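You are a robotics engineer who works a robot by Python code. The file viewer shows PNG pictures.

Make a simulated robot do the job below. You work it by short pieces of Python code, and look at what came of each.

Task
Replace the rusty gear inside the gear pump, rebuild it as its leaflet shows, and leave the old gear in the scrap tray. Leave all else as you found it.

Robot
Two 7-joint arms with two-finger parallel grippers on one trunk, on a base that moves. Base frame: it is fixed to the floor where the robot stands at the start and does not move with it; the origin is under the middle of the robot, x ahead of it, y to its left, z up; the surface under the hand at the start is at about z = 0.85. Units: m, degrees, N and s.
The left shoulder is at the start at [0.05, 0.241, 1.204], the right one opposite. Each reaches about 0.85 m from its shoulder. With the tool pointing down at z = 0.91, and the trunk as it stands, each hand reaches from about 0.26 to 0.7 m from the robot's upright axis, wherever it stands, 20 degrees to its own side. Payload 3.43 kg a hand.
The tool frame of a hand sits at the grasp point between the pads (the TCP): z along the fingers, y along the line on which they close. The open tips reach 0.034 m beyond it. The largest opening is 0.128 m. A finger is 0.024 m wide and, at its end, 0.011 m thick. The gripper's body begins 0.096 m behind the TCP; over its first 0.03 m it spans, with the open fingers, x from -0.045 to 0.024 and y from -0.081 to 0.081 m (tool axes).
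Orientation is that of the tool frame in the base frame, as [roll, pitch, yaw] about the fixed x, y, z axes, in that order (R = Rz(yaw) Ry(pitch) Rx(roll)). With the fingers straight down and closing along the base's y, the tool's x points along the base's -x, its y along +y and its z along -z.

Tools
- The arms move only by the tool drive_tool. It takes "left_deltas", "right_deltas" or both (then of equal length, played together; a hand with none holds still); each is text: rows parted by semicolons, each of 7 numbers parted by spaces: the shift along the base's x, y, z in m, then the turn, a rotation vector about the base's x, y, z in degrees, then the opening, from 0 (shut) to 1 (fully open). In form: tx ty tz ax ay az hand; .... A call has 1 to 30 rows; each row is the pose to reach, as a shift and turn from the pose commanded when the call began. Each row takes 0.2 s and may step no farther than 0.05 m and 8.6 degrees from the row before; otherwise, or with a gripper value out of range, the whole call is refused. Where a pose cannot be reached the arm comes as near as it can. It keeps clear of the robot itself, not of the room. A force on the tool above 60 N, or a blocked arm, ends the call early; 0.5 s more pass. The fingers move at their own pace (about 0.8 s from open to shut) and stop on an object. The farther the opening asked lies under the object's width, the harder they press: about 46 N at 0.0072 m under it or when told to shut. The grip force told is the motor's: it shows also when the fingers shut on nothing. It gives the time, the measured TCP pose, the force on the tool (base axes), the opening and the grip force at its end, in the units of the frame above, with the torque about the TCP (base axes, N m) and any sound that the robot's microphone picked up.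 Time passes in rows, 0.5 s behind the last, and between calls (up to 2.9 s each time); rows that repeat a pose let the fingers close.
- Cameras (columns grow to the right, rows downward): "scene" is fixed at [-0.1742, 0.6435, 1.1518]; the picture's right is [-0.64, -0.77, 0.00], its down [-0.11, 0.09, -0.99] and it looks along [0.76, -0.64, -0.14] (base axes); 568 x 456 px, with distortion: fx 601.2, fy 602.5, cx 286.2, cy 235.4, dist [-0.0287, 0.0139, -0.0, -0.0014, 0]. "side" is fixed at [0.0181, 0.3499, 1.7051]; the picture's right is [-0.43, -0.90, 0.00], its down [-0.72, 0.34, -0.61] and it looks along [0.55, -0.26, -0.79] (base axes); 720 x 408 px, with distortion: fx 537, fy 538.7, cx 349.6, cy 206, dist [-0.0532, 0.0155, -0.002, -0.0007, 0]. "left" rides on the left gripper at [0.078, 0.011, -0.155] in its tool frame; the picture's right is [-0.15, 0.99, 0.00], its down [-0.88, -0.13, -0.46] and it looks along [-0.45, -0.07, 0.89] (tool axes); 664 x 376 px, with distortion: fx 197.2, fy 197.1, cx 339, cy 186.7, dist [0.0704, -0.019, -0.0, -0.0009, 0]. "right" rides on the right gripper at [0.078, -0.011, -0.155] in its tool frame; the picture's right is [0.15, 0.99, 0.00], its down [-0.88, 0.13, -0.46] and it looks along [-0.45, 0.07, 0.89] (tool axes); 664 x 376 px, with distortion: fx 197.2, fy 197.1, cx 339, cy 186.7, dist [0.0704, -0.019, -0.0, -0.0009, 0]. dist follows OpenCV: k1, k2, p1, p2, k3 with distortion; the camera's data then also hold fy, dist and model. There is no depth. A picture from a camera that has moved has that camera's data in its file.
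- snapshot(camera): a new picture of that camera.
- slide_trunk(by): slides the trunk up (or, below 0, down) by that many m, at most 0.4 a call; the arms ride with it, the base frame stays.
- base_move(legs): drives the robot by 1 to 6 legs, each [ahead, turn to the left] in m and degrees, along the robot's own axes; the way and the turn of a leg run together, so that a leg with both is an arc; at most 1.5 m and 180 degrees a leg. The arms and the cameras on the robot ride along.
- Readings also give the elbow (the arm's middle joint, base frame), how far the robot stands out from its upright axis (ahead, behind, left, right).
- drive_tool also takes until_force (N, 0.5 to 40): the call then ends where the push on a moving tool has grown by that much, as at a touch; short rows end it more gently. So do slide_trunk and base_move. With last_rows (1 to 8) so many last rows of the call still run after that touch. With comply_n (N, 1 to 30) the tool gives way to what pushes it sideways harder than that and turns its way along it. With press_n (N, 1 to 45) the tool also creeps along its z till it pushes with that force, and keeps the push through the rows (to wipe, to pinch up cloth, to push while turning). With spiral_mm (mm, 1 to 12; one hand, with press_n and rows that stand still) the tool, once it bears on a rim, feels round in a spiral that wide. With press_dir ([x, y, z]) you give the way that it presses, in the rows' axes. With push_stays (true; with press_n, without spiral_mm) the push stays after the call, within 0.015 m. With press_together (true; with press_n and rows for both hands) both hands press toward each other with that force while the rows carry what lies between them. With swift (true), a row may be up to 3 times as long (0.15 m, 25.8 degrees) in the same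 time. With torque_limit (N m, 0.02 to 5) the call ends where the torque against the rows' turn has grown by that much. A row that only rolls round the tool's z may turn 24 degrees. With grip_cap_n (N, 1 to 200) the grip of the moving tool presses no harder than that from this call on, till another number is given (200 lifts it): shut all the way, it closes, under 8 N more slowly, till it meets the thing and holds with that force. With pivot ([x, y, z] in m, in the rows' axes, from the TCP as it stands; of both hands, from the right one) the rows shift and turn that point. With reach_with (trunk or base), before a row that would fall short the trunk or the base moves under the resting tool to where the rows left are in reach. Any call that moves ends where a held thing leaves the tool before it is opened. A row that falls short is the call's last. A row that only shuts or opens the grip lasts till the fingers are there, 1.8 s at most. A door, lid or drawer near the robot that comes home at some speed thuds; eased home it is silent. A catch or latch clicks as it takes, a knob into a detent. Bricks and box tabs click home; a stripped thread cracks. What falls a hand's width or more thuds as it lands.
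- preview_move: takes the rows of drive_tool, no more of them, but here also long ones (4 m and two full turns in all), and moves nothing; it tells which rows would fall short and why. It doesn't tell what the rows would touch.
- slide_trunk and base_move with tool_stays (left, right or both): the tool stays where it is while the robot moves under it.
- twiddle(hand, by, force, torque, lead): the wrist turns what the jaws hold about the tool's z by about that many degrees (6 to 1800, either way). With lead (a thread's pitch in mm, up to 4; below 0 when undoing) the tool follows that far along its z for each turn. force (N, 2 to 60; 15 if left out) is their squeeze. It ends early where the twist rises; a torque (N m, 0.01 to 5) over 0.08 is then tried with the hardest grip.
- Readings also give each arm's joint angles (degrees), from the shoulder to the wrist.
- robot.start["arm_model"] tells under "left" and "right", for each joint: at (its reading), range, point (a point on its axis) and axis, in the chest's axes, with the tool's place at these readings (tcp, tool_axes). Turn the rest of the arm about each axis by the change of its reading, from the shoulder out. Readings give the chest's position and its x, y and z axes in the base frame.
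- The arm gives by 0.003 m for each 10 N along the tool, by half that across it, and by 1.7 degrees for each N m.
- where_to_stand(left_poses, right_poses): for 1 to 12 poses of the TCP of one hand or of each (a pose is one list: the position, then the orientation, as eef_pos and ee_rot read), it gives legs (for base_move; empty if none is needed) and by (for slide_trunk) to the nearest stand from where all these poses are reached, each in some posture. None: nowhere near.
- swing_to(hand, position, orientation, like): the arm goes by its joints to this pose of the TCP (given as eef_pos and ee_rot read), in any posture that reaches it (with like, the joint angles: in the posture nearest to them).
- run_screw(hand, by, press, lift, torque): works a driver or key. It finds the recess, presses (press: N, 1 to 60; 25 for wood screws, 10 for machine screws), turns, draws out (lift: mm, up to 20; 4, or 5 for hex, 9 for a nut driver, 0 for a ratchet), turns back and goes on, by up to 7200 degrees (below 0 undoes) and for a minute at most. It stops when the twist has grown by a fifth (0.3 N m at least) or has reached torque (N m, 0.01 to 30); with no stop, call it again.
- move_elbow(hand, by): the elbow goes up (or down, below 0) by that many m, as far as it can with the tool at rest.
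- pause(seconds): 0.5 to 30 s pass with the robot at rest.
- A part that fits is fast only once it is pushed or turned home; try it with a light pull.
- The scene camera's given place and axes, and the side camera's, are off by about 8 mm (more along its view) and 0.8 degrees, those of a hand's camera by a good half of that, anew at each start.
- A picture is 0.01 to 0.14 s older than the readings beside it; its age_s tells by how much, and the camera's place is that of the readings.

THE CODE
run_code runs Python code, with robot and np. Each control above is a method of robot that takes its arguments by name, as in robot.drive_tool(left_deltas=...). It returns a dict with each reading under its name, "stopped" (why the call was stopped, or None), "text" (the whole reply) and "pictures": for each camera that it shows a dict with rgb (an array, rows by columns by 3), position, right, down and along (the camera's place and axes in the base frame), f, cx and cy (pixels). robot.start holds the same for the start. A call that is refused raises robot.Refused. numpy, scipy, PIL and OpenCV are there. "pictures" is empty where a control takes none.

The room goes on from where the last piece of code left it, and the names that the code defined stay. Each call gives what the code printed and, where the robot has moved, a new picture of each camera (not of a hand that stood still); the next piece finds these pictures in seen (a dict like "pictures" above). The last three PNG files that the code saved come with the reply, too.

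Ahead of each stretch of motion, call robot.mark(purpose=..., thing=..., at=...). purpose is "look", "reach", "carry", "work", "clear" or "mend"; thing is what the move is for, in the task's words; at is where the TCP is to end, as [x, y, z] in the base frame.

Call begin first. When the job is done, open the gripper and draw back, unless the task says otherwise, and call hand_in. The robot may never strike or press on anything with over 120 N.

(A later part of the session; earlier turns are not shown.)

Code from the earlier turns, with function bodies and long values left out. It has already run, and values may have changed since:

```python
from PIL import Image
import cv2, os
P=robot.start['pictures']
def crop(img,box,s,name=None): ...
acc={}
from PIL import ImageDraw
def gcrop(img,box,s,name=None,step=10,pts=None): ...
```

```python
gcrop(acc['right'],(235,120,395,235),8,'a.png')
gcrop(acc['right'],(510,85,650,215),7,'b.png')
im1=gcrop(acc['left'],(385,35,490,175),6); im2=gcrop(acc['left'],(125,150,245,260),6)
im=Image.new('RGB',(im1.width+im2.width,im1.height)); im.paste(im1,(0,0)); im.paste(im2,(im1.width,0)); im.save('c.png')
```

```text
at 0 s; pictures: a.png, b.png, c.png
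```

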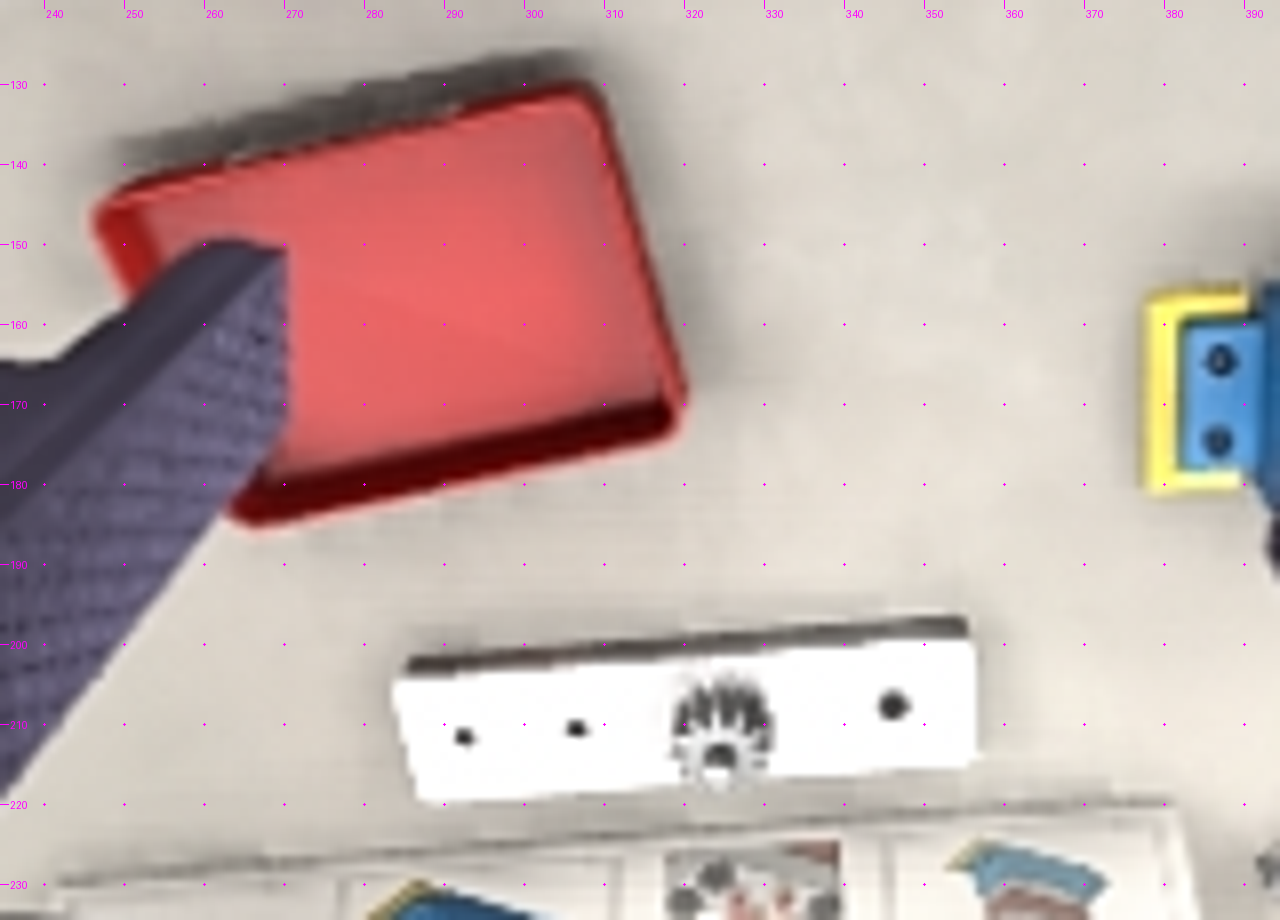

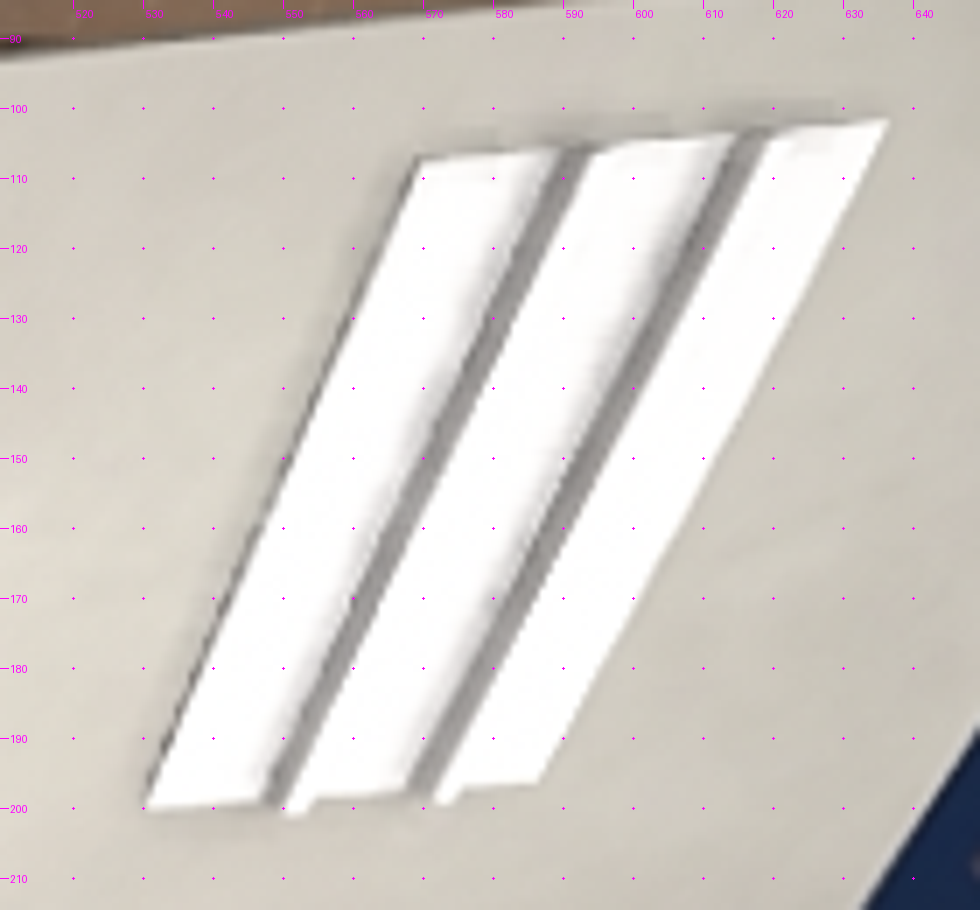

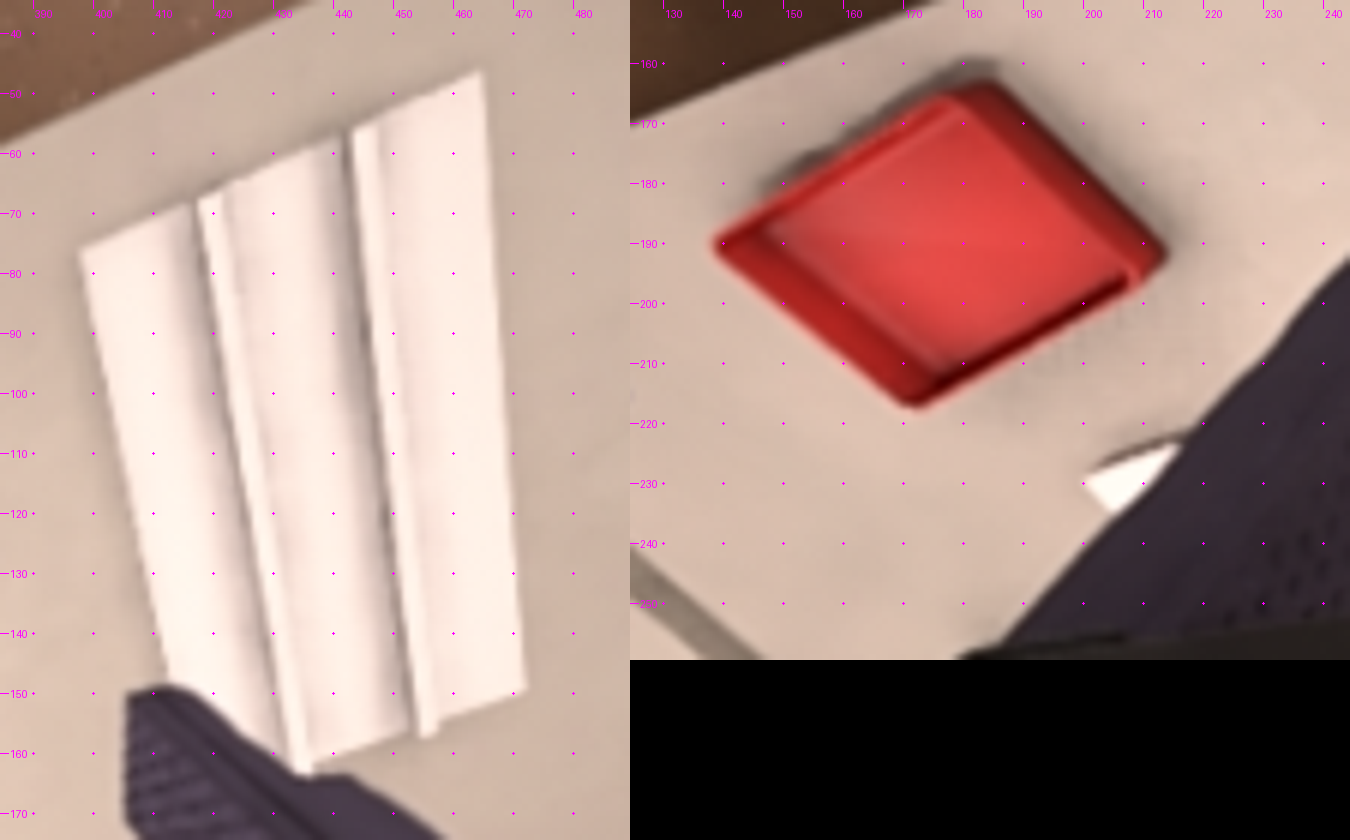

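```python
from scipy.spatial.transform import Rotation as Rot
from scipy.optimize import least_squares
np.set_printoptions(precision=4,suppress=True,linewidth=160)
def camof(p): return dict(pos=np.array(p['position'],float),R=np.array([p['right'],p['down'],p['along']],float).T,f=p['f'],fy=p['fy'],cx=p['cx'],cy=p['cy'],dist=np.array(p['dist']))
def corr(c,x):
    d=dict(c); d['pos']=c['pos']+c['R']@x[:3]; d['R']=c['R']@Rot.from_rotvec(x[3:6]).as_matrix(); return d
def proj(c,X):
    X=np.atleast_2d(X); q=(X-c['pos'])@c['R']; x=q[:,0]/q[:,2]; y=q[:,1]/q[:,2]
    k1,k2,p1,p2,k3=c['dist']; r2=x*x+y*y; s=1+k1*r2+k2*r2*r2+k3*r2**3
    xd=x*s+2*p1*x*y+p2*(r2+2*x*x); yd=y*s+p1*(r2+2*y*y)+2*p2*x*y
    return np.stack([c['f']*xd+c['cx'],c['fy']*yd+c['cy']],1)
def ray(c,uv):
    K=np.array([[c['f'],0,c['cx']],[0,c['fy'],c['cy']],[0,0,1]])
    n=cv2.undistortPointsIter(np.array([[uv]],float),K,c['dist'],None,None,(3,50,1e-9))[0,0]
    d=c['R']@np.array([n[0],n[1],1]); return d/np.linalg.norm(d)
def onz(c,uv,z):
    d=ray(c,uv); return c['pos']+d*(z-c['pos'][2])/d[2]
def tri(L):
    A=np.zeros((3,3));b=np.zeros(3)
    for c,uv in L:
        d=ray(c,uv);M=np.eye(3)-np.outer(d,d);A+=M;b+=M@c['pos']
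    return np.linalg.solve(A,b)
views={k+'0':(k,camof(P[k])) for k in P}
obs={
'sA':{'side0':(281.1,292.4),'left0':(298.9,171.0),'right0':(461.7,175.3)},
'sB':{'side0':(267.4,275.1),'left0':(306.6,186.1),'right0':(457.9,192.4)},
'dw1':{'side0':(275.0,287.8),'left0':(303.6,176.1),'right0':(455.8,181.2),'scene0':(182.5,334.3)},
'dw2':{'side0':(321.8,257.3),'scene0':(235,318.2)},
'pn':{'side0':(297.9,279.3),'left0':(285.8,177.1),'right0':(444.6,177.8),'scene0':(212.2,317.2)},
'pf':{'side0':(285.3,264.6),'left0':(293.2,189.6),'right0':(442.0,192.7),'scene0':(192.2,313.2)},
'or':{'side0':(305.4,255.4),'scene0':(217.3,295.6)},
'fLN':{'side0':(270.3,330.0),'left0':(317.1,153.4),'right0':(451.0,158.9),'scene0':(173.1,418.3)},
'fLF':{'side0':(261.4,318.1),'left0':(321.3,162.9),'scene0':(157.0,412.3)},
'fRN':{'side0':(342.4,281.0),'right0':(387.0,164.4)},
'nA':{'side0':(281.3,292.6),'scene0':(193.7,324.6)},
'nB':{'side0':(267.6,275.2),'scene0':(170.5,319.3)},
'nC':{'side0':(328.9,261.3),'scene0':(245.5,309.0)},
'H1':{'side0':(350.1,207.7),'right0':(346.0,207.7)},
'H3':{'side0':(393.1,180.9),'right0':(306.5,210.5),'scene0':(287.8,328.0)},
'H4':{'side0':(407.3,171.7),'right0':(292.5,211.5),'scene0':(300.9,323.0)},
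'gtop':{'side0':(374.3,181.8),'scene0':(269.0,314.2),'right0':(324.3,216.3)},
'mNR':{'right0':(569.2,106.9),'left0':(397.5,76.3)},
'mNL':{'right0':(636.6,101.6),'left0':(464.8,46.2)},
'mFL':{'right0':(586.4,196.3),'left0':(472.4,149.4)},
}
cams=['scene','side','left','right']
sig={'scene':(0.006,0.009),'side':(0.006,0.009),'left':(0.003,0.005),'right':(0.003,0.005)}
def BA(extra=None,verbose=True,known={}):
    names=[n for n in obs if n not in known]
    X0=[tri([(views[v][1],uv) for v,uv in obs[n].items()]) for n in names]
    def res(x):
        cc={c:x[6*i:6*i+6] for i,c in enumerate(cams)}
        V={v:corr(c,cc[k]) for v,(k,c) in views.items()}
        pts={n:x[24+3*i:27+3*i] for i,n in enumerate(names)}; pts.update(known)
        r=[]
        for n in obs:
            for v,uv in obs[n].items(): r+=list((proj(V[v],pts[n])[0]-uv)/0.4)
        for c in cams: r+=list(cc[c][:3]/sig[c][0])+list(cc[c][3:]/sig[c][1])
        if extra: r+=list(extra(pts,V,cc))
        return np.array(r)
    s=least_squares(res,np.r_[np.zeros(24),np.ravel(X0)],x_scale=0.001,loss='soft_l1',f_scale=2)
    x=s.x; cc={c:x[6*i:6*i+6] for i,c in enumerate(cams)}; pts={n:x[24+3*i:27+3*i] for i,n in enumerate(names)}; pts.update(known)
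    cov=np.linalg.inv(s.jac.T@s.jac); sd=np.sqrt(np.diag(cov))
    if verbose:
        for c in cams: print(c,cc[c][:3]*1000,np.degrees(cc[c][3:]))
        for i,n in enumerate(names):
            print(n,pts[n],'sd',(sd[24+3*i:27+3*i]*1000).round(1),{v:tuple((proj(corr(views[v][1],cc[views[v][0]]),pts[n])[0]-uv).round(1).tolist()) for v,uv in obs[n].items()})
    return cc,pts
cc,pts=BA()
```

```text
scene [ 7.0538 -0.4696  4.2292] [ 0.2179 -0.2525  0.01  ]
side [-3.6909  5.4693 -7.8424] [ 0.0592  0.1067 -0.3914]
left [-0.5272  0.0907 -0.7749] [-0.0205 -0.0252  0.1737]
right [0.3423 1.2714 2.1774] [0.0959 0.0701 0.2472]
sA [0.4245 0.2782 0.9519] sd [3.  2.6 4.3] {'side0': (-0.0, 0.0), 'left0': (-0.0, 0.0), 'right0': (-0.0, 0.0)}
sB [0.4635 0.2871 0.952 ] sd [3.2 2.6 4.4] {'side0': (-0.0, -0.1), 'left0': (0.0, -0.3), 'right0': (-0.0, 0.0)}
dw1 [0.4443 0.2823 0.9372] sd [3.1 2.6 4.4] {'side0': (0.3, 0.1), 'left0': (0.1, -0.0), 'right0': (-0.1, -0.1), 'scene0': (-0.2, -0.1)}
dw2 [0.4663 0.19   0.936 ] sd [3.5 2.7 4.7] {'side0': (0.4, 0.1), 'scene0': (-0.3, -0.0)}
pn [0.4342 0.2457 0.9538] sd [3.1 2.5 4.3] {'side0': (-0.1, 0.1), 'left0': (-0.2, 0.1), 'right0': (0.1, 0.2), 'scene0': (0.1, 0.1)}
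pf [0.4683 0.2538 0.9533] sd [3.3 2.6 4.4] {'side0': (0.1, 0.2), 'left0': (-0.2, 0.2), 'right0': (0.0, 0.0), 'scene0': (-0.2, -0.0)}
or [0.4597 0.2211 0.9726] sd [3.3 2.6 4.4] {'side0': (-0.1, -0.0), 'scene0': (0.1, 0.0)}
fLN [0.4217 0.3101 0.8463] sd [3.2 2.7 4.9] {'side0': (-0.0, 0.1), 'left0': (0.1, 0.0), 'right0': (0.0, 0.2), 'scene0': (0.1, -0.0)}
fLF [0.4498 0.3163 0.8458] sd [3.4 2.8 5. ] {'side0': (0.1, -0.1), 'left0': (0.1, -0.1), 'scene0': (0.0, -0.0)}
fRN [0.4587 0.1563 0.8429] sd [3.6 2.8 5.8] {'side0': (0.0, 0.0), 'right0': (0.0, 0.0)}
nA [0.4237 0.2783 0.9529] sd [3.1 2.6 4.2] {'side0': (-0.1, -0.0), 'scene0': (0.1, 0.0)}
nB [0.4629 0.2872 0.9525] sd [3.3 2.6 4.4] {'side0': (-0.2, -0.1), 'scene0': (0.2, 0.0)}
nC [0.4456 0.1868 0.952 ] sd [3.3 2.6 4.6] {'side0': (-0.3, -0.1), 'scene0': (0.2, 0.0)}
H1 [0.6056 0.0718 0.8433] sd [5.3 3.2 6.9] {'side0': (-0.0, -0.1), 'right0': (0.0, -0.2)}
H3 [ 0.6329 -0.0416  0.841 ] sd [5.9 4.  7. ] {'side0': (0.0, -0.1), 'right0': (0.0, -0.2), 'scene0': (-0.1, -0.0)}
H4 [ 0.6428 -0.0817  0.8407] sd [6.2 4.4 7.3] {'side0': (0.2, -0.0), 'right0': (0.1, -0.0), 'scene0': (-0.1, 0.0)}
gtop [0.6197 0.0116 0.8787] sd [5.4 3.5 6.4] {'side0': (-0.1, 0.0), 'scene0': (0.0, -0.0), 'right0': (-0.1, -0.1)}
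mNR [0.2738 0.5293 0.829 ] sd [3.  4.1 6.4] {'right0': (-0.0, 0.1), 'left0': (-0.0, -0.1)}
mNL [0.2418 0.6717 0.8288] sd [3.1 6.  7.5] {'right0': (0.0, -0.1), 'left0': (0.0, 0.1)}
mFL [0.4804 0.7269 0.8283] sd [4.5 6.7 7.5] {'right0': (0.0, -0.1), 'left0': (0.0, 0.1)}
at 0 s; pictures: none, as the robot has not moved
```

```python
def Rof(e): return Rot.from_euler('xyz',e,degrees=True).as_matrix()
S=robot.start
def fingerpts(S,h):
    p=np.array(S[h+'_eef_pos']);R=Rof(S[h+'_ee_rot']);g=S[h+'_finger_gap']/2
    return np.array([p+R@np.array([x,s*(g+t),z]) for s in(-1,1) for x in(-.012,.012) for t in(0,.011) for z in (0.034,)])
V={v:corr(c,cc[k]) for v,(k,c) in views.items()}
F=np.r_[fingerpts(S,'left'),fingerpts(S,'right')]
im1=gcrop(acc['scene'],(25,60,85,155),9,pts=proj(V['scene0'],F)); im2=gcrop(acc['scene'],(170,60,230,155),9,pts=proj(V['scene0'],F))
def hcat(L,name):
    im=Image.new('RGB',(sum(i.width for i in L),max(i.height for i in L)));x=0
    for i in L: im.paste(i,(x,0)); x+=i.width
    im.save(name)
hcat([im1,im2],'a.png')
gcrop(acc['scene'],(315,90,435,185),10,'b.png',pts=proj(V['scene0'],F))
hcat([gcrop(acc['side'],(400,140,540,220),6,pts=proj(V['side0'],F)),gcrop(acc['side'],(235,215,285,295),6,pts=proj(V['side0'],F)),gcrop(acc['side'],(110,270,160,340),6,pts=proj(V['side0'],F))],'c.png')
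```

```text
at 0 s; pictures: a.png, b.png, c.png
```

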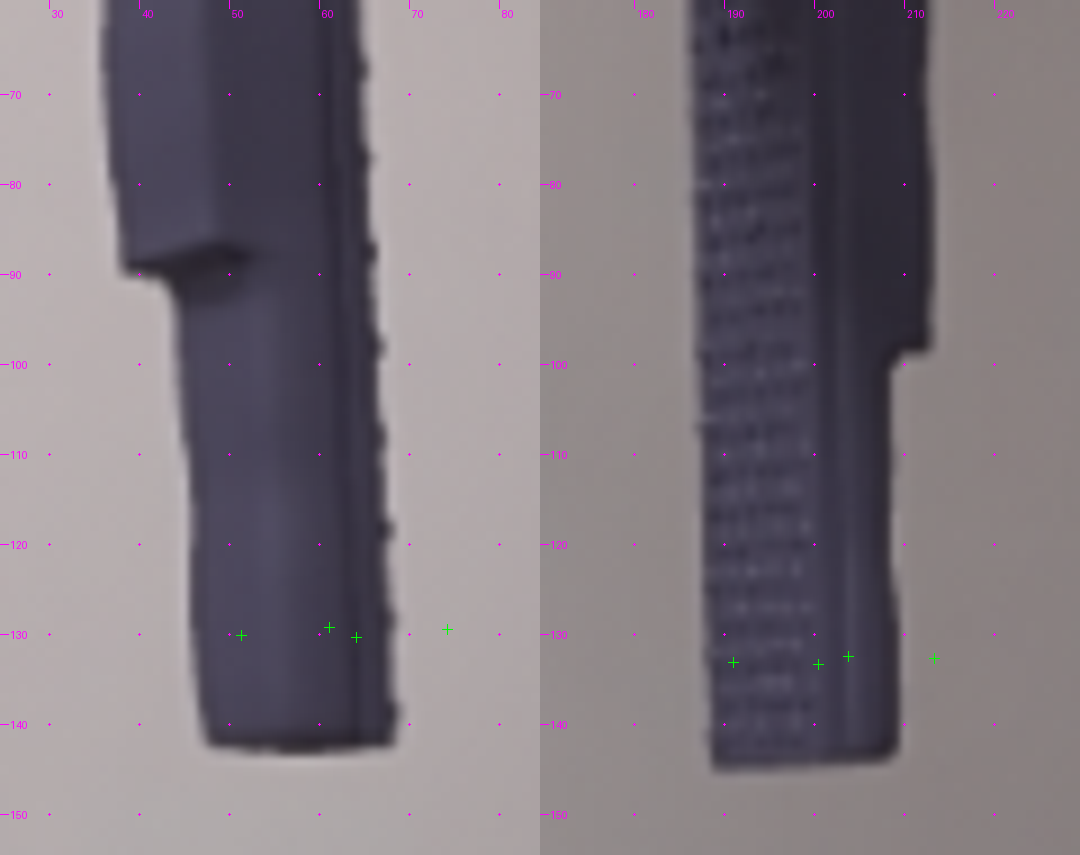

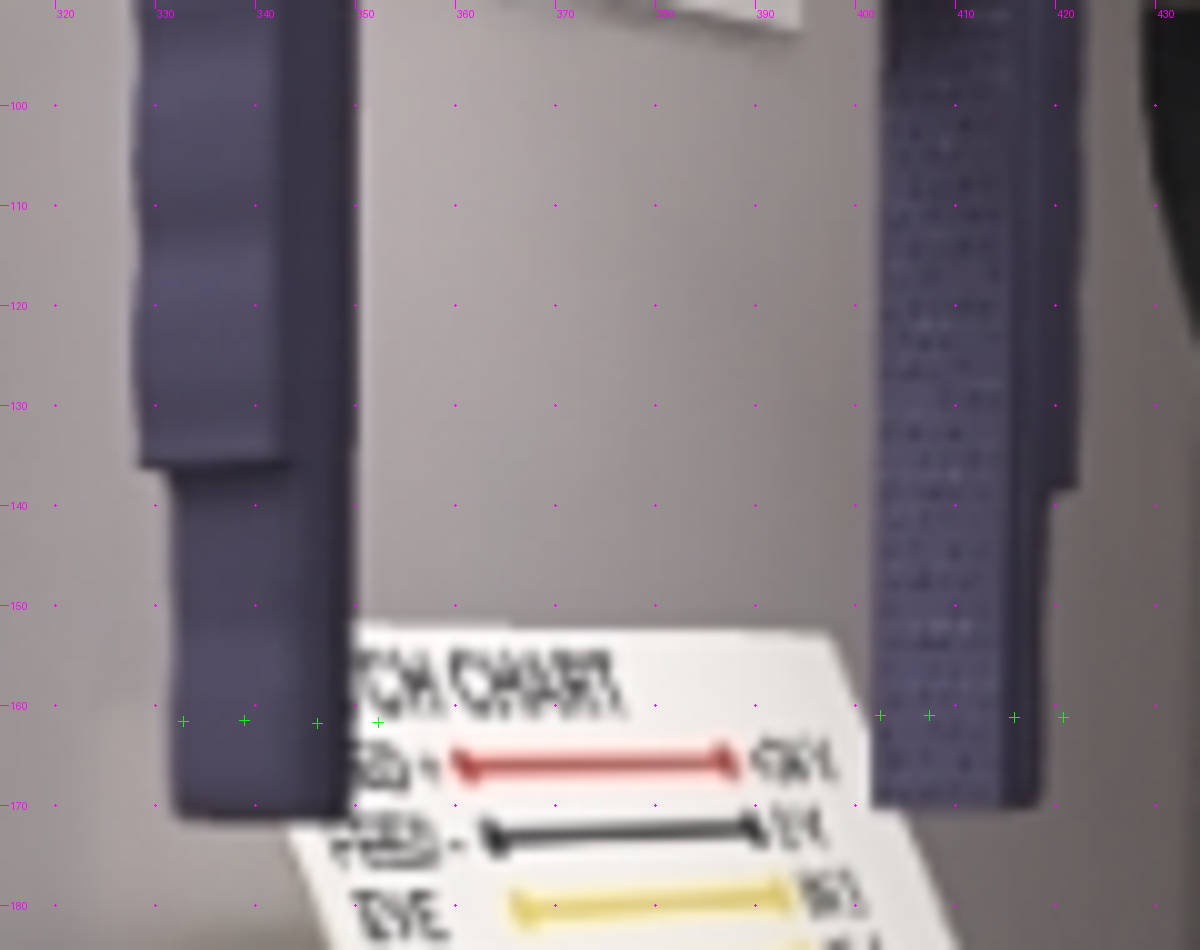

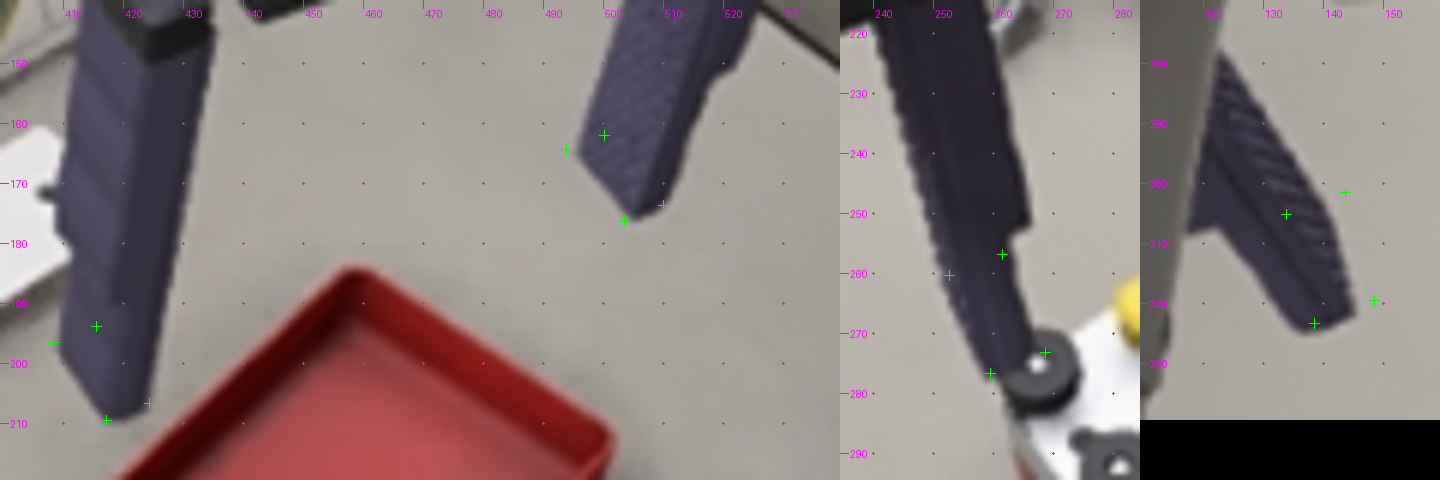

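```python
hcat([gcrop(acc['right'],(245,140,285,185),12,pts=proj(V['right0'],F),step=5),gcrop(acc['right'],(385,158,425,203),12,pts=proj(V['right0'],F),step=5)],'a.png')
hcat([gcrop(acc['left'],(255,158,295,203),12,pts=proj(V['left0'],F),step=5),gcrop(acc['left'],(392,140,432,185),12,pts=proj(V['left0'],F),step=5)],'b.png')
gcrop(acc['left'],(0,190,135,290),8,'c.png',pts=proj(V['left0'],F))
print(F)
for v in V: print(v,proj(V[v],F[::2]).round(1).tolist())
```

```text
[[ 0.357   0.3164  1.1729]
 [ 0.357   0.3054  1.1729]
 [ 0.333   0.3164  1.1729]
 [ 0.333   0.3054  1.1729]
 [ 0.357   0.4443  1.1727]
 [ 0.357   0.4553  1.1727]
 [ 0.333   0.4443  1.1727]
 [ 0.333   0.4553  1.1727]
 [ 0.3835 -0.0476  1.1421]
 [ 0.3835 -0.0586  1.1421]
 [ 0.3595 -0.0475  1.1421]
 [ 0.3595 -0.0585  1.142 ]
 [ 0.3838  0.0802  1.1423]
 [ 0.3838  0.0912  1.1424]
 [ 0.3598  0.0803  1.1423]
 [ 0.3598  0.0913  1.1423]]
scene0 [[191.0, 133.1], [203.8, 132.4], [64.1, 130.4], [74.2, 129.5], [402.5, 161.1], [415.9, 161.3], [339.0, 161.6], [352.3, 161.8]]
right0 [[669.3, 211.6], [689.1, 188.3], [724.4, 221.6], [716.5, 202.0], [275.8, 172.9], [275.8, 150.1], [397.4, 189.0], [404.1, 168.1]]
left0 [[281.2, 187.7], [274.6, 167.2], [400.4, 171.6], [400.3, 149.3], [23.9, 230.3], [9.7, 215.4], [113.2, 218.8], [100.3, 203.2]]
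side0 [[252.7, 260.4], [259.6, 276.7], [143.8, 301.6], [148.6, 319.6], [493.9, 164.5], [503.6, 176.2], [415.5, 193.9], [424.4, 206.8]]
at 0 s; pictures: a.png, b.png, c.png
```

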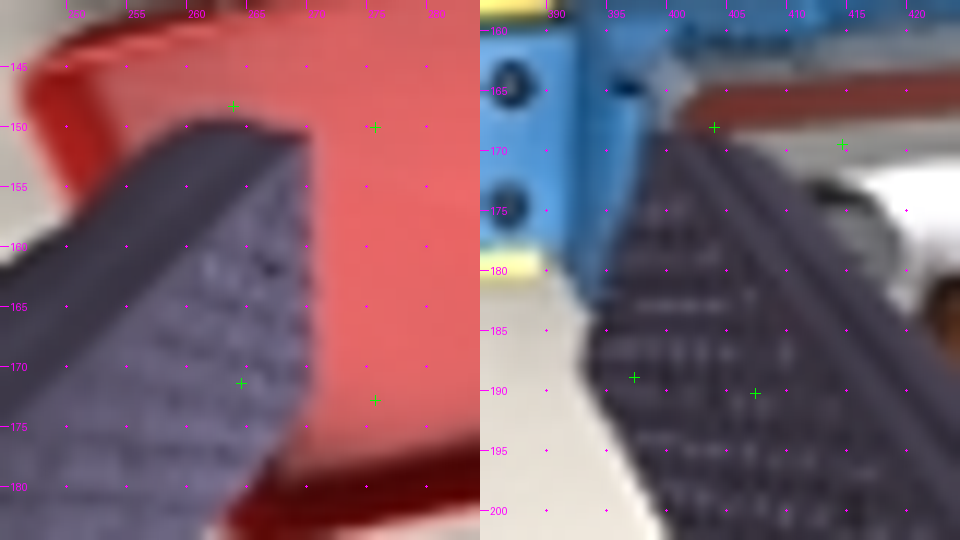

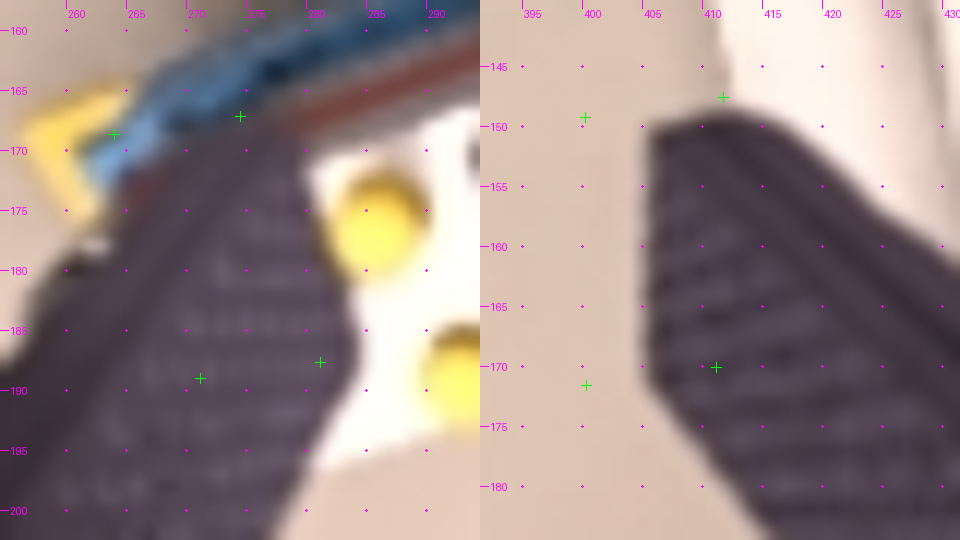

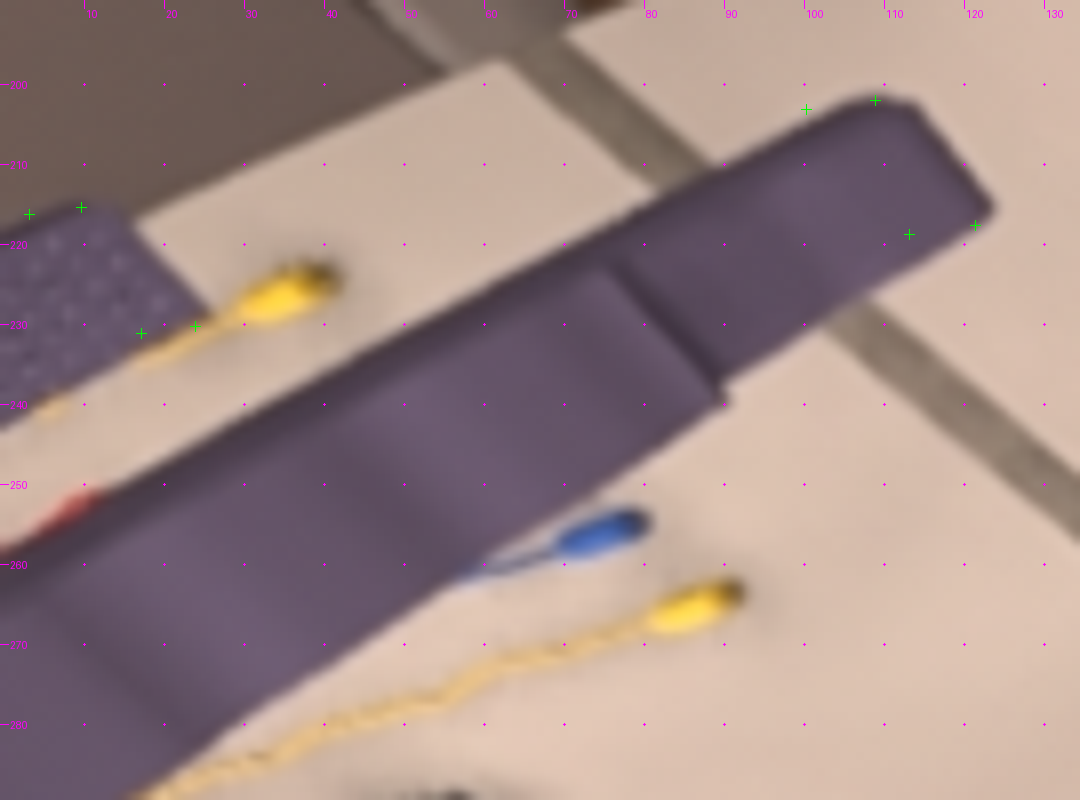

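```python
def fp(S,h,s,xs,w=0.0112):
    p=np.array(S[h+'_eef_pos']);R=Rof(S[h+'_ee_rot']);g=S[h+'_finger_gap']/2
    return p+R@np.array([xs*w,s*g,0.034])
fobs=[ # (view,state,hand,side,xs,uv)
('right0',S,'right',-1,1,(270.4,150.7)),('right0',S,'right',-1,-1,(270.6,171.3)),('right0',S,'right',1,1,(398.4,168.3)),('right0',S,'right',1,-1,(392.8,188)),
('left0',S,'left',-1,1,(279.3,168.7)),('left0',S,'left',-1,-1,(284.7,187.8)),('left0',S,'left',1,1,(405.3,150.2)),('left0',S,'left',1,-1,(405.2,171)),
('left0',S,'right',-1,1,(15,216)),('left0',S,'right',-1,-1,(26.3,229.2)),
('scene0',S,'left',-1,-1,(188.6,145.2)),('scene0',S,'left',-1,1,(200.8,144.7)),('scene0',S,'left',1,1,(68.5,142.5)),
('scene0',S,'right',-1,-1,(401.7,170.2)),('scene0',S,'right',-1,1,(414.6,170.4)),('scene0',S,'right',1,1,(349.5,171.5)),
('side0',S,'right',-1,-1,(495.5,165)),('side0',S,'right',-1,1,(505,176.3)),('side0',S,'left',1,1,(145.5,322)),('side0',S,'left',1,-1,(141.3,305)),('side0',S,'left',-1,1,(259,278))]
def extra(pts,V,cc):
    r=[]
    for v,s,h,sd,xs,uv in fobs: r+=list((proj(V[v],fp(s,h,sd,xs))[0]-uv)/0.8)
    r+=[(pts['nA'][2]-pts['nC'][2])/0.0004,(pts['nA'][2]-pts['nB'][2])/0.0004,(pts['H1'][2]-pts['H4'][2])/0.0005,(pts['mNR'][2]-pts['mNL'][2])/0.001,(pts['mFL'][2]-pts['mNL'][2])/0.001]
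    return r
cc,pts=BA(extra)
V={v:corr(c,cc[k]) for v,(k,c) in views.items()}
print(np.array(extra(pts,V,cc))*0.8)
```

```text
scene [ 12.0239 -10.5044   6.0782] [ 0.3955 -0.4239 -0.1293]
side [-5.2649  4.066   0.4813] [ 0.0488  0.2483 -0.3628]
left [-5.0094 -0.7005 -1.0462] [-0.1835 -0.041   0.1251]
right [5.0236 1.7178 0.7174] [0.0571 0.2621 0.2843]
sA [0.4199 0.277  0.9641] sd [1.  0.6 1.4] {'side0': (0.1, 0.1), 'left0': (0.0, 0.1), 'right0': (0.0, -0.0)}
sB [0.4579 0.2856 0.9644] sd [1.1 0.7 1.5] {'side0': (0.0, -0.1), 'left0': (0.1, -0.1), 'right0': (0.0, 0.0)}
dw1 [0.439  0.2809 0.9506] sd [1.  0.6 1.1] {'side0': (0.3, -0.0), 'left0': (0.1, 0.1), 'right0': (0.1, -0.0), 'scene0': (-0.1, 0.0)}
dw2 [0.4593 0.1911 0.9506] sd [1.3 0.9 1.2] {'side0': (0.5, 0.1), 'scene0': (-0.4, -0.1)}
pn [0.4289 0.2451 0.9673] sd [0.9 0.6 1. ] {'side0': (0.1, -0.1), 'left0': (-0.4, 0.2), 'right0': (0.4, 0.2), 'scene0': (-0.0, 0.3)}
pf [0.4622 0.2532 0.9668] sd [1.  0.6 1.1] {'side0': (0.2, 0.0), 'left0': (-0.3, 0.4), 'right0': (0.4, 0.1), 'scene0': (-0.0, 0.2)}
or [0.4529 0.2216 0.9865] sd [1.1 0.7 1.1] {'side0': (-0.1, -0.0), 'scene0': (0.1, 0.0)}
fLN [0.4172 0.3081 0.8606] sd [1.2 0.7 1.5] {'side0': (0.0, 0.2), 'left0': (0.3, -0.1), 'right0': (-0.3, 0.0), 'scene0': (-0.0, -0.2)}
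fLF [0.4451 0.314  0.8599] sd [1.4 0.8 1.7] {'side0': (0.0, -0.1), 'left0': (0.3, -0.1), 'scene0': (0.1, 0.0)}
fRN [0.4528 0.1582 0.8588] sd [1.5 0.9 2.5] {'side0': (-0.0, -0.0), 'right0': (-0.0, -0.1)}
nA [0.4185 0.2772 0.9663] sd [1.  0.7 1. ] {'side0': (-0.1, -0.0), 'scene0': (0.0, 0.1)}
nB [0.4567 0.2863 0.9663] sd [1.1 0.7 1.1] {'side0': (-0.4, -0.1), 'scene0': (0.3, -0.0)}
nC [0.439  0.1879 0.9664] sd [1.1 0.8 1. ] {'side0': (-0.0, -0.0), 'scene0': (0.0, 0.1)}
H1 [0.5952 0.0758 0.8598] sd [1.9 1.2 2.2] {'side0': (-0.1, -0.1), 'right0': (-0.1, -0.2)}
H3 [ 0.6203 -0.0338  0.8595] sd [2.  1.5 2.1] {'side0': (-0.0, -0.0), 'right0': (-0.1, -0.2), 'scene0': (-0.1, -0.0)}
H4 [ 0.6294 -0.0725  0.8598] sd [2.1 1.6 2.1] {'side0': (0.1, 0.0), 'right0': (-0.0, -0.0), 'scene0': (-0.1, -0.1)}
gtop [0.6078 0.0178 0.8959] sd [1.8 1.2 1.9] {'side0': (-0.2, 0.0), 'scene0': (0.1, -0.0), 'right0': (-0.1, 0.0)}
mNR [0.2733 0.5193 0.848 ] sd [1.4 1.7 3.4] {'right0': (0.1, 0.2), 'left0': (-0.1, -0.1)}
mNL [0.2423 0.6566 0.8483] sd [1.5 2.5 3.5] {'right0': (-0.2, 0.0), 'left0': (0.1, -0.1)}
mFL [0.4726 0.7099 0.8482] sd [2.2 3.  3.6] {'right0': (0.0, -0.2), 'left0': (0.0, 0.2)}
[ 0.1837 -0.1332  0.2618  0.4545 -0.4316  0.1054 -0.772  -0.2836  0.0585 -0.5618  0.6113 -0.5997 -0.3806  0.1826 -0.469   0.1739 -1.0753 -0.3697  0.9162
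  0.2784 -0.3162 -0.737  -0.7365 -0.5705  1.0016  0.0245  0.0278 -0.1376 -0.3836  0.0032  0.5682  0.0399  0.0013  0.2449 -0.2661  0.0036  0.0961  0.038
 -0.2263 -0.122  -0.7834  0.3129 -0.0641  0.1508  0.0479 -0.2222 -0.0277]
at 0 s; pictures: none, as the robot has not moved
```

```python
sig={'scene':(0.008,0.012),'side':(0.008,0.012),'left':(0.0045,0.007),'right':(0.0045,0.007)}
cc,pts=BA(extra,verbose=False)
V={v:corr(c,cc[k]) for v,(k,c) in views.items()}
for n in ['nA','nB','nC','or','dw1','dw2','pn','pf','gtop','H1','mNR']: print(n,pts[n])
ang=np.radians(13.0); U=np.array([np.sin(ang),-np.cos(ang),0]); W=np.array([np.cos(ang),np.sin(ang),0]); Z=np.array([0,0,1.])
def Ryaw(y): return Rof([180,0,y])
GM=0.128
cmd={h:dict(p=np.array(S[h+'_eef_pos']),R=Rof(S[h+'_ee_rot']),g=1.0) for h in('left','right')}
last=S
def rowstr(h,poses):
    c=cmd[h];o=[]
    for p,R,g in poses:
        rv=np.degrees(Rot.from_matrix(R@c['R'].T).as_rotvec()); d=p-c['p']
        o.append('%.5f %.5f %.5f %.3f %.3f %.3f %.4f'%(*d,*rv,np.clip(g,0,1)))
    return ';'.join(o)
def show(r,h='left'):
    print('t=%.1f'%r['clock'],'stopped:',r['stopped'],'| pos',r[h+'_eef_pos'],'rot',r[h+'_ee_rot'],'F',r[h+'_wrist_force'],'T',r[h+'_wrist_torque'],'gap',r[h+'_finger_gap'],'grip',r[h+'_grip_force'])
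    known=set(S.keys())
    ex={k:v for k,v in r.items() if k not in known}
    if ex: print('   ',ex)
def pv(h,poses):
    r=robot.preview_move(**{h+'_deltas':rowstr(h,poses)}); print(r['text']); return r
o=pts['or']
TIP=0.034
pv('left',[(o+Z*0.08,Ryaw(103),0.3),(o+Z*0.018,Ryaw(103),0.3),(pts['nC']+Z*.026,Ryaw(58),.3),(pts['nC']+Z*.026,Ryaw(148),.3),(pts['nC']+W*.04+Z*.026,Ryaw(58),.3),(np.array([0.37,0.61,0.90]),Ryaw(103),.3),(np.array([0.38,0.40,0.885]),Ryaw(103),.3)])
pv('left',[(o+Z*0.08,Ryaw(103),0.3),(np.array([0.48,-0.05,1.0]),Ryaw(103),.3),(np.array([0.48,-0.05,0.91]),Ryaw(103),.3),(np.array([0.607,0.018,0.95]),Ryaw(103),.3),(np.array([0.607,0.018,0.92]),Ryaw(193),.3)])
for uv in [(458,184),(502,212),(456,259),(413,226)]: print('tray',onz(V['side0'],uv,0.872))
print('leaflet',[tri([(V['side0'],a),(V['scene0'],b)]) for a,b in [((229.5,72),(107.5,188.5))]], onz(V['side0'],(291.3,218.5),0.848), onz(V['scene0'],(324.5,308),0.848))
```

```text
nA [0.4186 0.2771 0.9663]
nB [0.4567 0.2862 0.9663]
nC [0.4391 0.1879 0.9664]
or [0.453  0.2216 0.9865]
dw1 [0.4391 0.2809 0.9506]
dw2 [0.4594 0.1911 0.9506]
pn [0.4289 0.2451 0.9673]
pf [0.4623 0.2532 0.9668]
gtop [0.6079 0.0177 0.8959]
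H1 [0.5953 0.0758 0.8598]
mNR [0.2735 0.5193 0.8479]
every row is in reach
left hand would fall short: row 2, 3, 4, 5 (row 2: joint 1, 2 at its end (1 is at the shoulder); short by 0.199 m and 0.0 degrees; another posture of the arm reaches the last pose; with reach_with the robot looks for a place from which the rows are in reach)
tray [ 0.5487 -0.1435  0.872 ]
tray [ 0.4522 -0.1837  0.872 ]
tray [ 0.3994 -0.045   0.872 ]
tray [ 0.4968 -0.0099  0.872 ]
leaflet [array([0.7785, 0.2223, 1.108 ])] [0.6277 0.188  0.848 ] [ 0.7149 -0.2123  0.848 ]
at 0 s; pictures: scene, side
```

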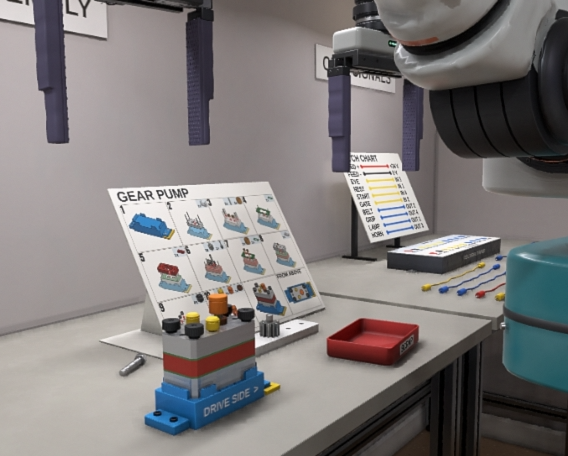

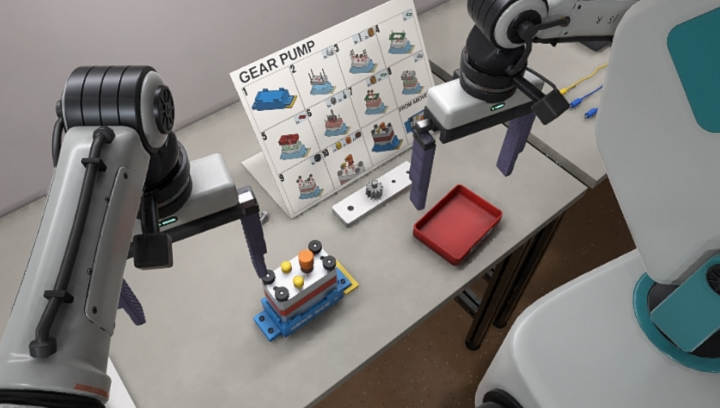

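```python
from scipy.spatial.transform import Slerp
def yawof(R): return np.degrees(np.arctan2(R[1,0],R[0,0]))%360
def path(h,wps,R1=None,g1=None,v=0.18,rad=0.03,rspan=(0,1),gspan=(0,1),nmin=2,wmax=7.5):
    """wps: TCP waypoints after the commanded pose; corners rounded; eased ends"""
    c=cmd[h]; Pn=[c['p']]+[np.array(w,float) for w in wps]
    dense=[Pn[0]]
    for i in range(1,len(Pn)-1):
        a,b,d=Pn[i-1],Pn[i],Pn[i+1]; la=np.linalg.norm(b-a); ld=np.linalg.norm(d-b)
        ri=rad[i-1] if isinstance(rad,(list,tuple)) else rad
        r1=min(ri,la*(0.5 if i>1 else 0.95)); r2=min(ri,ld*(0.5 if i<len(Pn)-2 else 0.95))
        p0=b+(a-b)/max(la,1e-9)*r1; p2=b+(d-b)/max(ld,1e-9)*r2
        for t in np.linspace(0,1,12): dense.append((1-t)**2*p0+2*t*(1-t)*b+t*t*p2)
    dense.append(Pn[-1]); dense=np.array(dense)
    s=np.r_[0,np.cumsum(np.linalg.norm(np.diff(dense,axis=0),axis=1)+1e-9)]; L=s[-1]
    R0=c['R']; R1=R0 if R1 is None else R1; g0=c['g']; g1=g0 if g1 is None else g1
    rv=Rot.from_matrix(R1@R0.T).as_rotvec()
    def ease(t):
        a=0.25; k=1/(1-a)
        return np.where(t<a,k*t*t/(2*a),np.where(t>1-a,1-k*(1-t)**2/(2*a),k*(t-a/2)))
    n=max(nmin,int(np.ceil(L/(v*0.2)*1.33)))
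    while True:
        f=ease(np.arange(1,n+1)/n)
        fr=np.clip((f-rspan[0])/(rspan[1]-rspan[0]),0,1); fg=np.clip((f-gspan[0])/(gspan[1]-gspan[0]),0,1)
        if np.max(np.diff(np.r_[0,fr]))*np.degrees(np.linalg.norm(rv))<=wmax: break
        n+=1
    return [(np.array([np.interp(fi*L,s,dense[:,k]) for k in range(3)]),Rot.from_rotvec(rv*a).as_matrix()@R0,g0+(g1-g0)*b) for fi,a,b in zip(f,fr,fg)]
log=[]
def run(h,poses,quiet=False,**kw):
    global last
    for i in range(0,len(poses),30):
        ch=poses[i:i+30]
        r=robot.drive_tool(**{h+'_deltas':rowstr(h,ch)},**kw); last=r; log.append({k:v for k,v in r.items() if k!='pictures'})
        if r['stopped'] or any(k in kw for k in('press_n','comply_n')):
            cmd[h]=dict(p=np.array(r[h+'_eef_pos']),R=Rof(r[h+'_ee_rot']),g=ch[-1][2])
            if r['stopped']: break
        else: cmd[h]=dict(p=ch[-1][0].copy(),R=ch[-1][1].copy(),g=ch[-1][2])
    if not quiet: show(r,h)
    return r
def go(h,wps,R1=None,g1=None,kw={},**k): return run(h,path(h,wps,R1,g1,**k),**kw)
def mark(purpose,thing,at): robot.mark(purpose=purpose,thing=thing,at=[round(float(a),4) for a in at])
shots={}
def shot(name,camsl=('left','scene'),n=3):
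    for c in camsl:
        L=[robot.snapshot(camera=c) for i in range(n)]
        p=L[-1]['pictures'][c]
        shots[c+name]=np.mean([l['pictures'][c]['rgb'].astype(float) for l in L],axis=0).round().astype(np.uint8)
        views[c+name]=(c,camof(p)); V[c+name]=corr(camof(p),cc[c]); states[c+name]={k:v for k,v in last.items() if k!='pictures'}
states={}
for c in acc: shots[c+'0']=acc[c]
R103=Ryaw(103)
tgt=np.array([o[0],o[1],1.050])
mark('reach','orange cap on the drive shaft',[o[0],o[1],1.004])
r=go('left',[tgt+Z*0.05,tgt],R103,0.042/GM,rspan=(0,0.9),gspan=(0,0.7),rad=0.04)
print(r['text'])
shot('1')
pp=np.array([pts[n] for n in ['sA','sB','nC','or','pn','pf','dw1','dw2','fLN','fLF','fRN']])
gcrop(shots['left1'],(250,80,420,250),6,'a.png',pts=proj(V['left1'],pp))
gcrop(shots['scene1'],(150,200,290,360),6,'b.png')
```

```text
t=3.6 stopped: None | pos [0.4536, 0.2211, 1.0488] rot [-179.9, -0.2, 103.0] F [0.4, -0.3, -0.2] T [-0.01, 0.02, 0.01] gap 0.0422 grip 0.1
    {"left joints allow a turn about the tool's z of": [140.0, -200.0]}
clock: 3.6
left_eef_pos: [0.4536, 0.2211, 1.0488]
left_ee_rot: [-179.9, -0.2, 103.0]
left_wrist_force: [0.4, -0.3, -0.2]
left_wrist_torque: [-0.01, 0.02, 0.01]
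left_finger_gap: 0.0422
left_grip_force: 0.1
left_joint angles: [-48.8, 140.9, 49.9, 102.4, 118.7, -74.3, -29.0]
left_elbow: [0.2472, 0.4236, 1.358]
right_eef_pos: [0.3715, 0.0163, 1.1762]
right_ee_rot: [179.9, 0.1, 179.9]
right_wrist_force: [-0.4, 0.1, -0.4]
right_wrist_torque: [0.03, 0.0, -0.02]
right_finger_gap: 0.1278
right_grip_force: 0.1
right_joint angles: [118.0, 9.8, -84.0, 89.4, -62.2, 100.1, -96.4]
right_elbow: [0.3217, -0.2746, 1.3494]
left joints allow a turn about the tool's z of: [140.0, -200.0]
trunk travel left (down, up): [-0.375, 0.026]
robot x, y, heading: [-0.0016, 0.0022, 0.2]
stands out: [0.523, 0.28, 0.499, 0.33]
chest position: [-0.0001, -0.0, 1.2035]
chest axes: [[1.0, 0.0, 0.0001], [0.0, 1.0, 0.0], [-0.0001, 0.0, 1.0]]
at 4 s; pictures: scene, left, side, a.png, b.png
```

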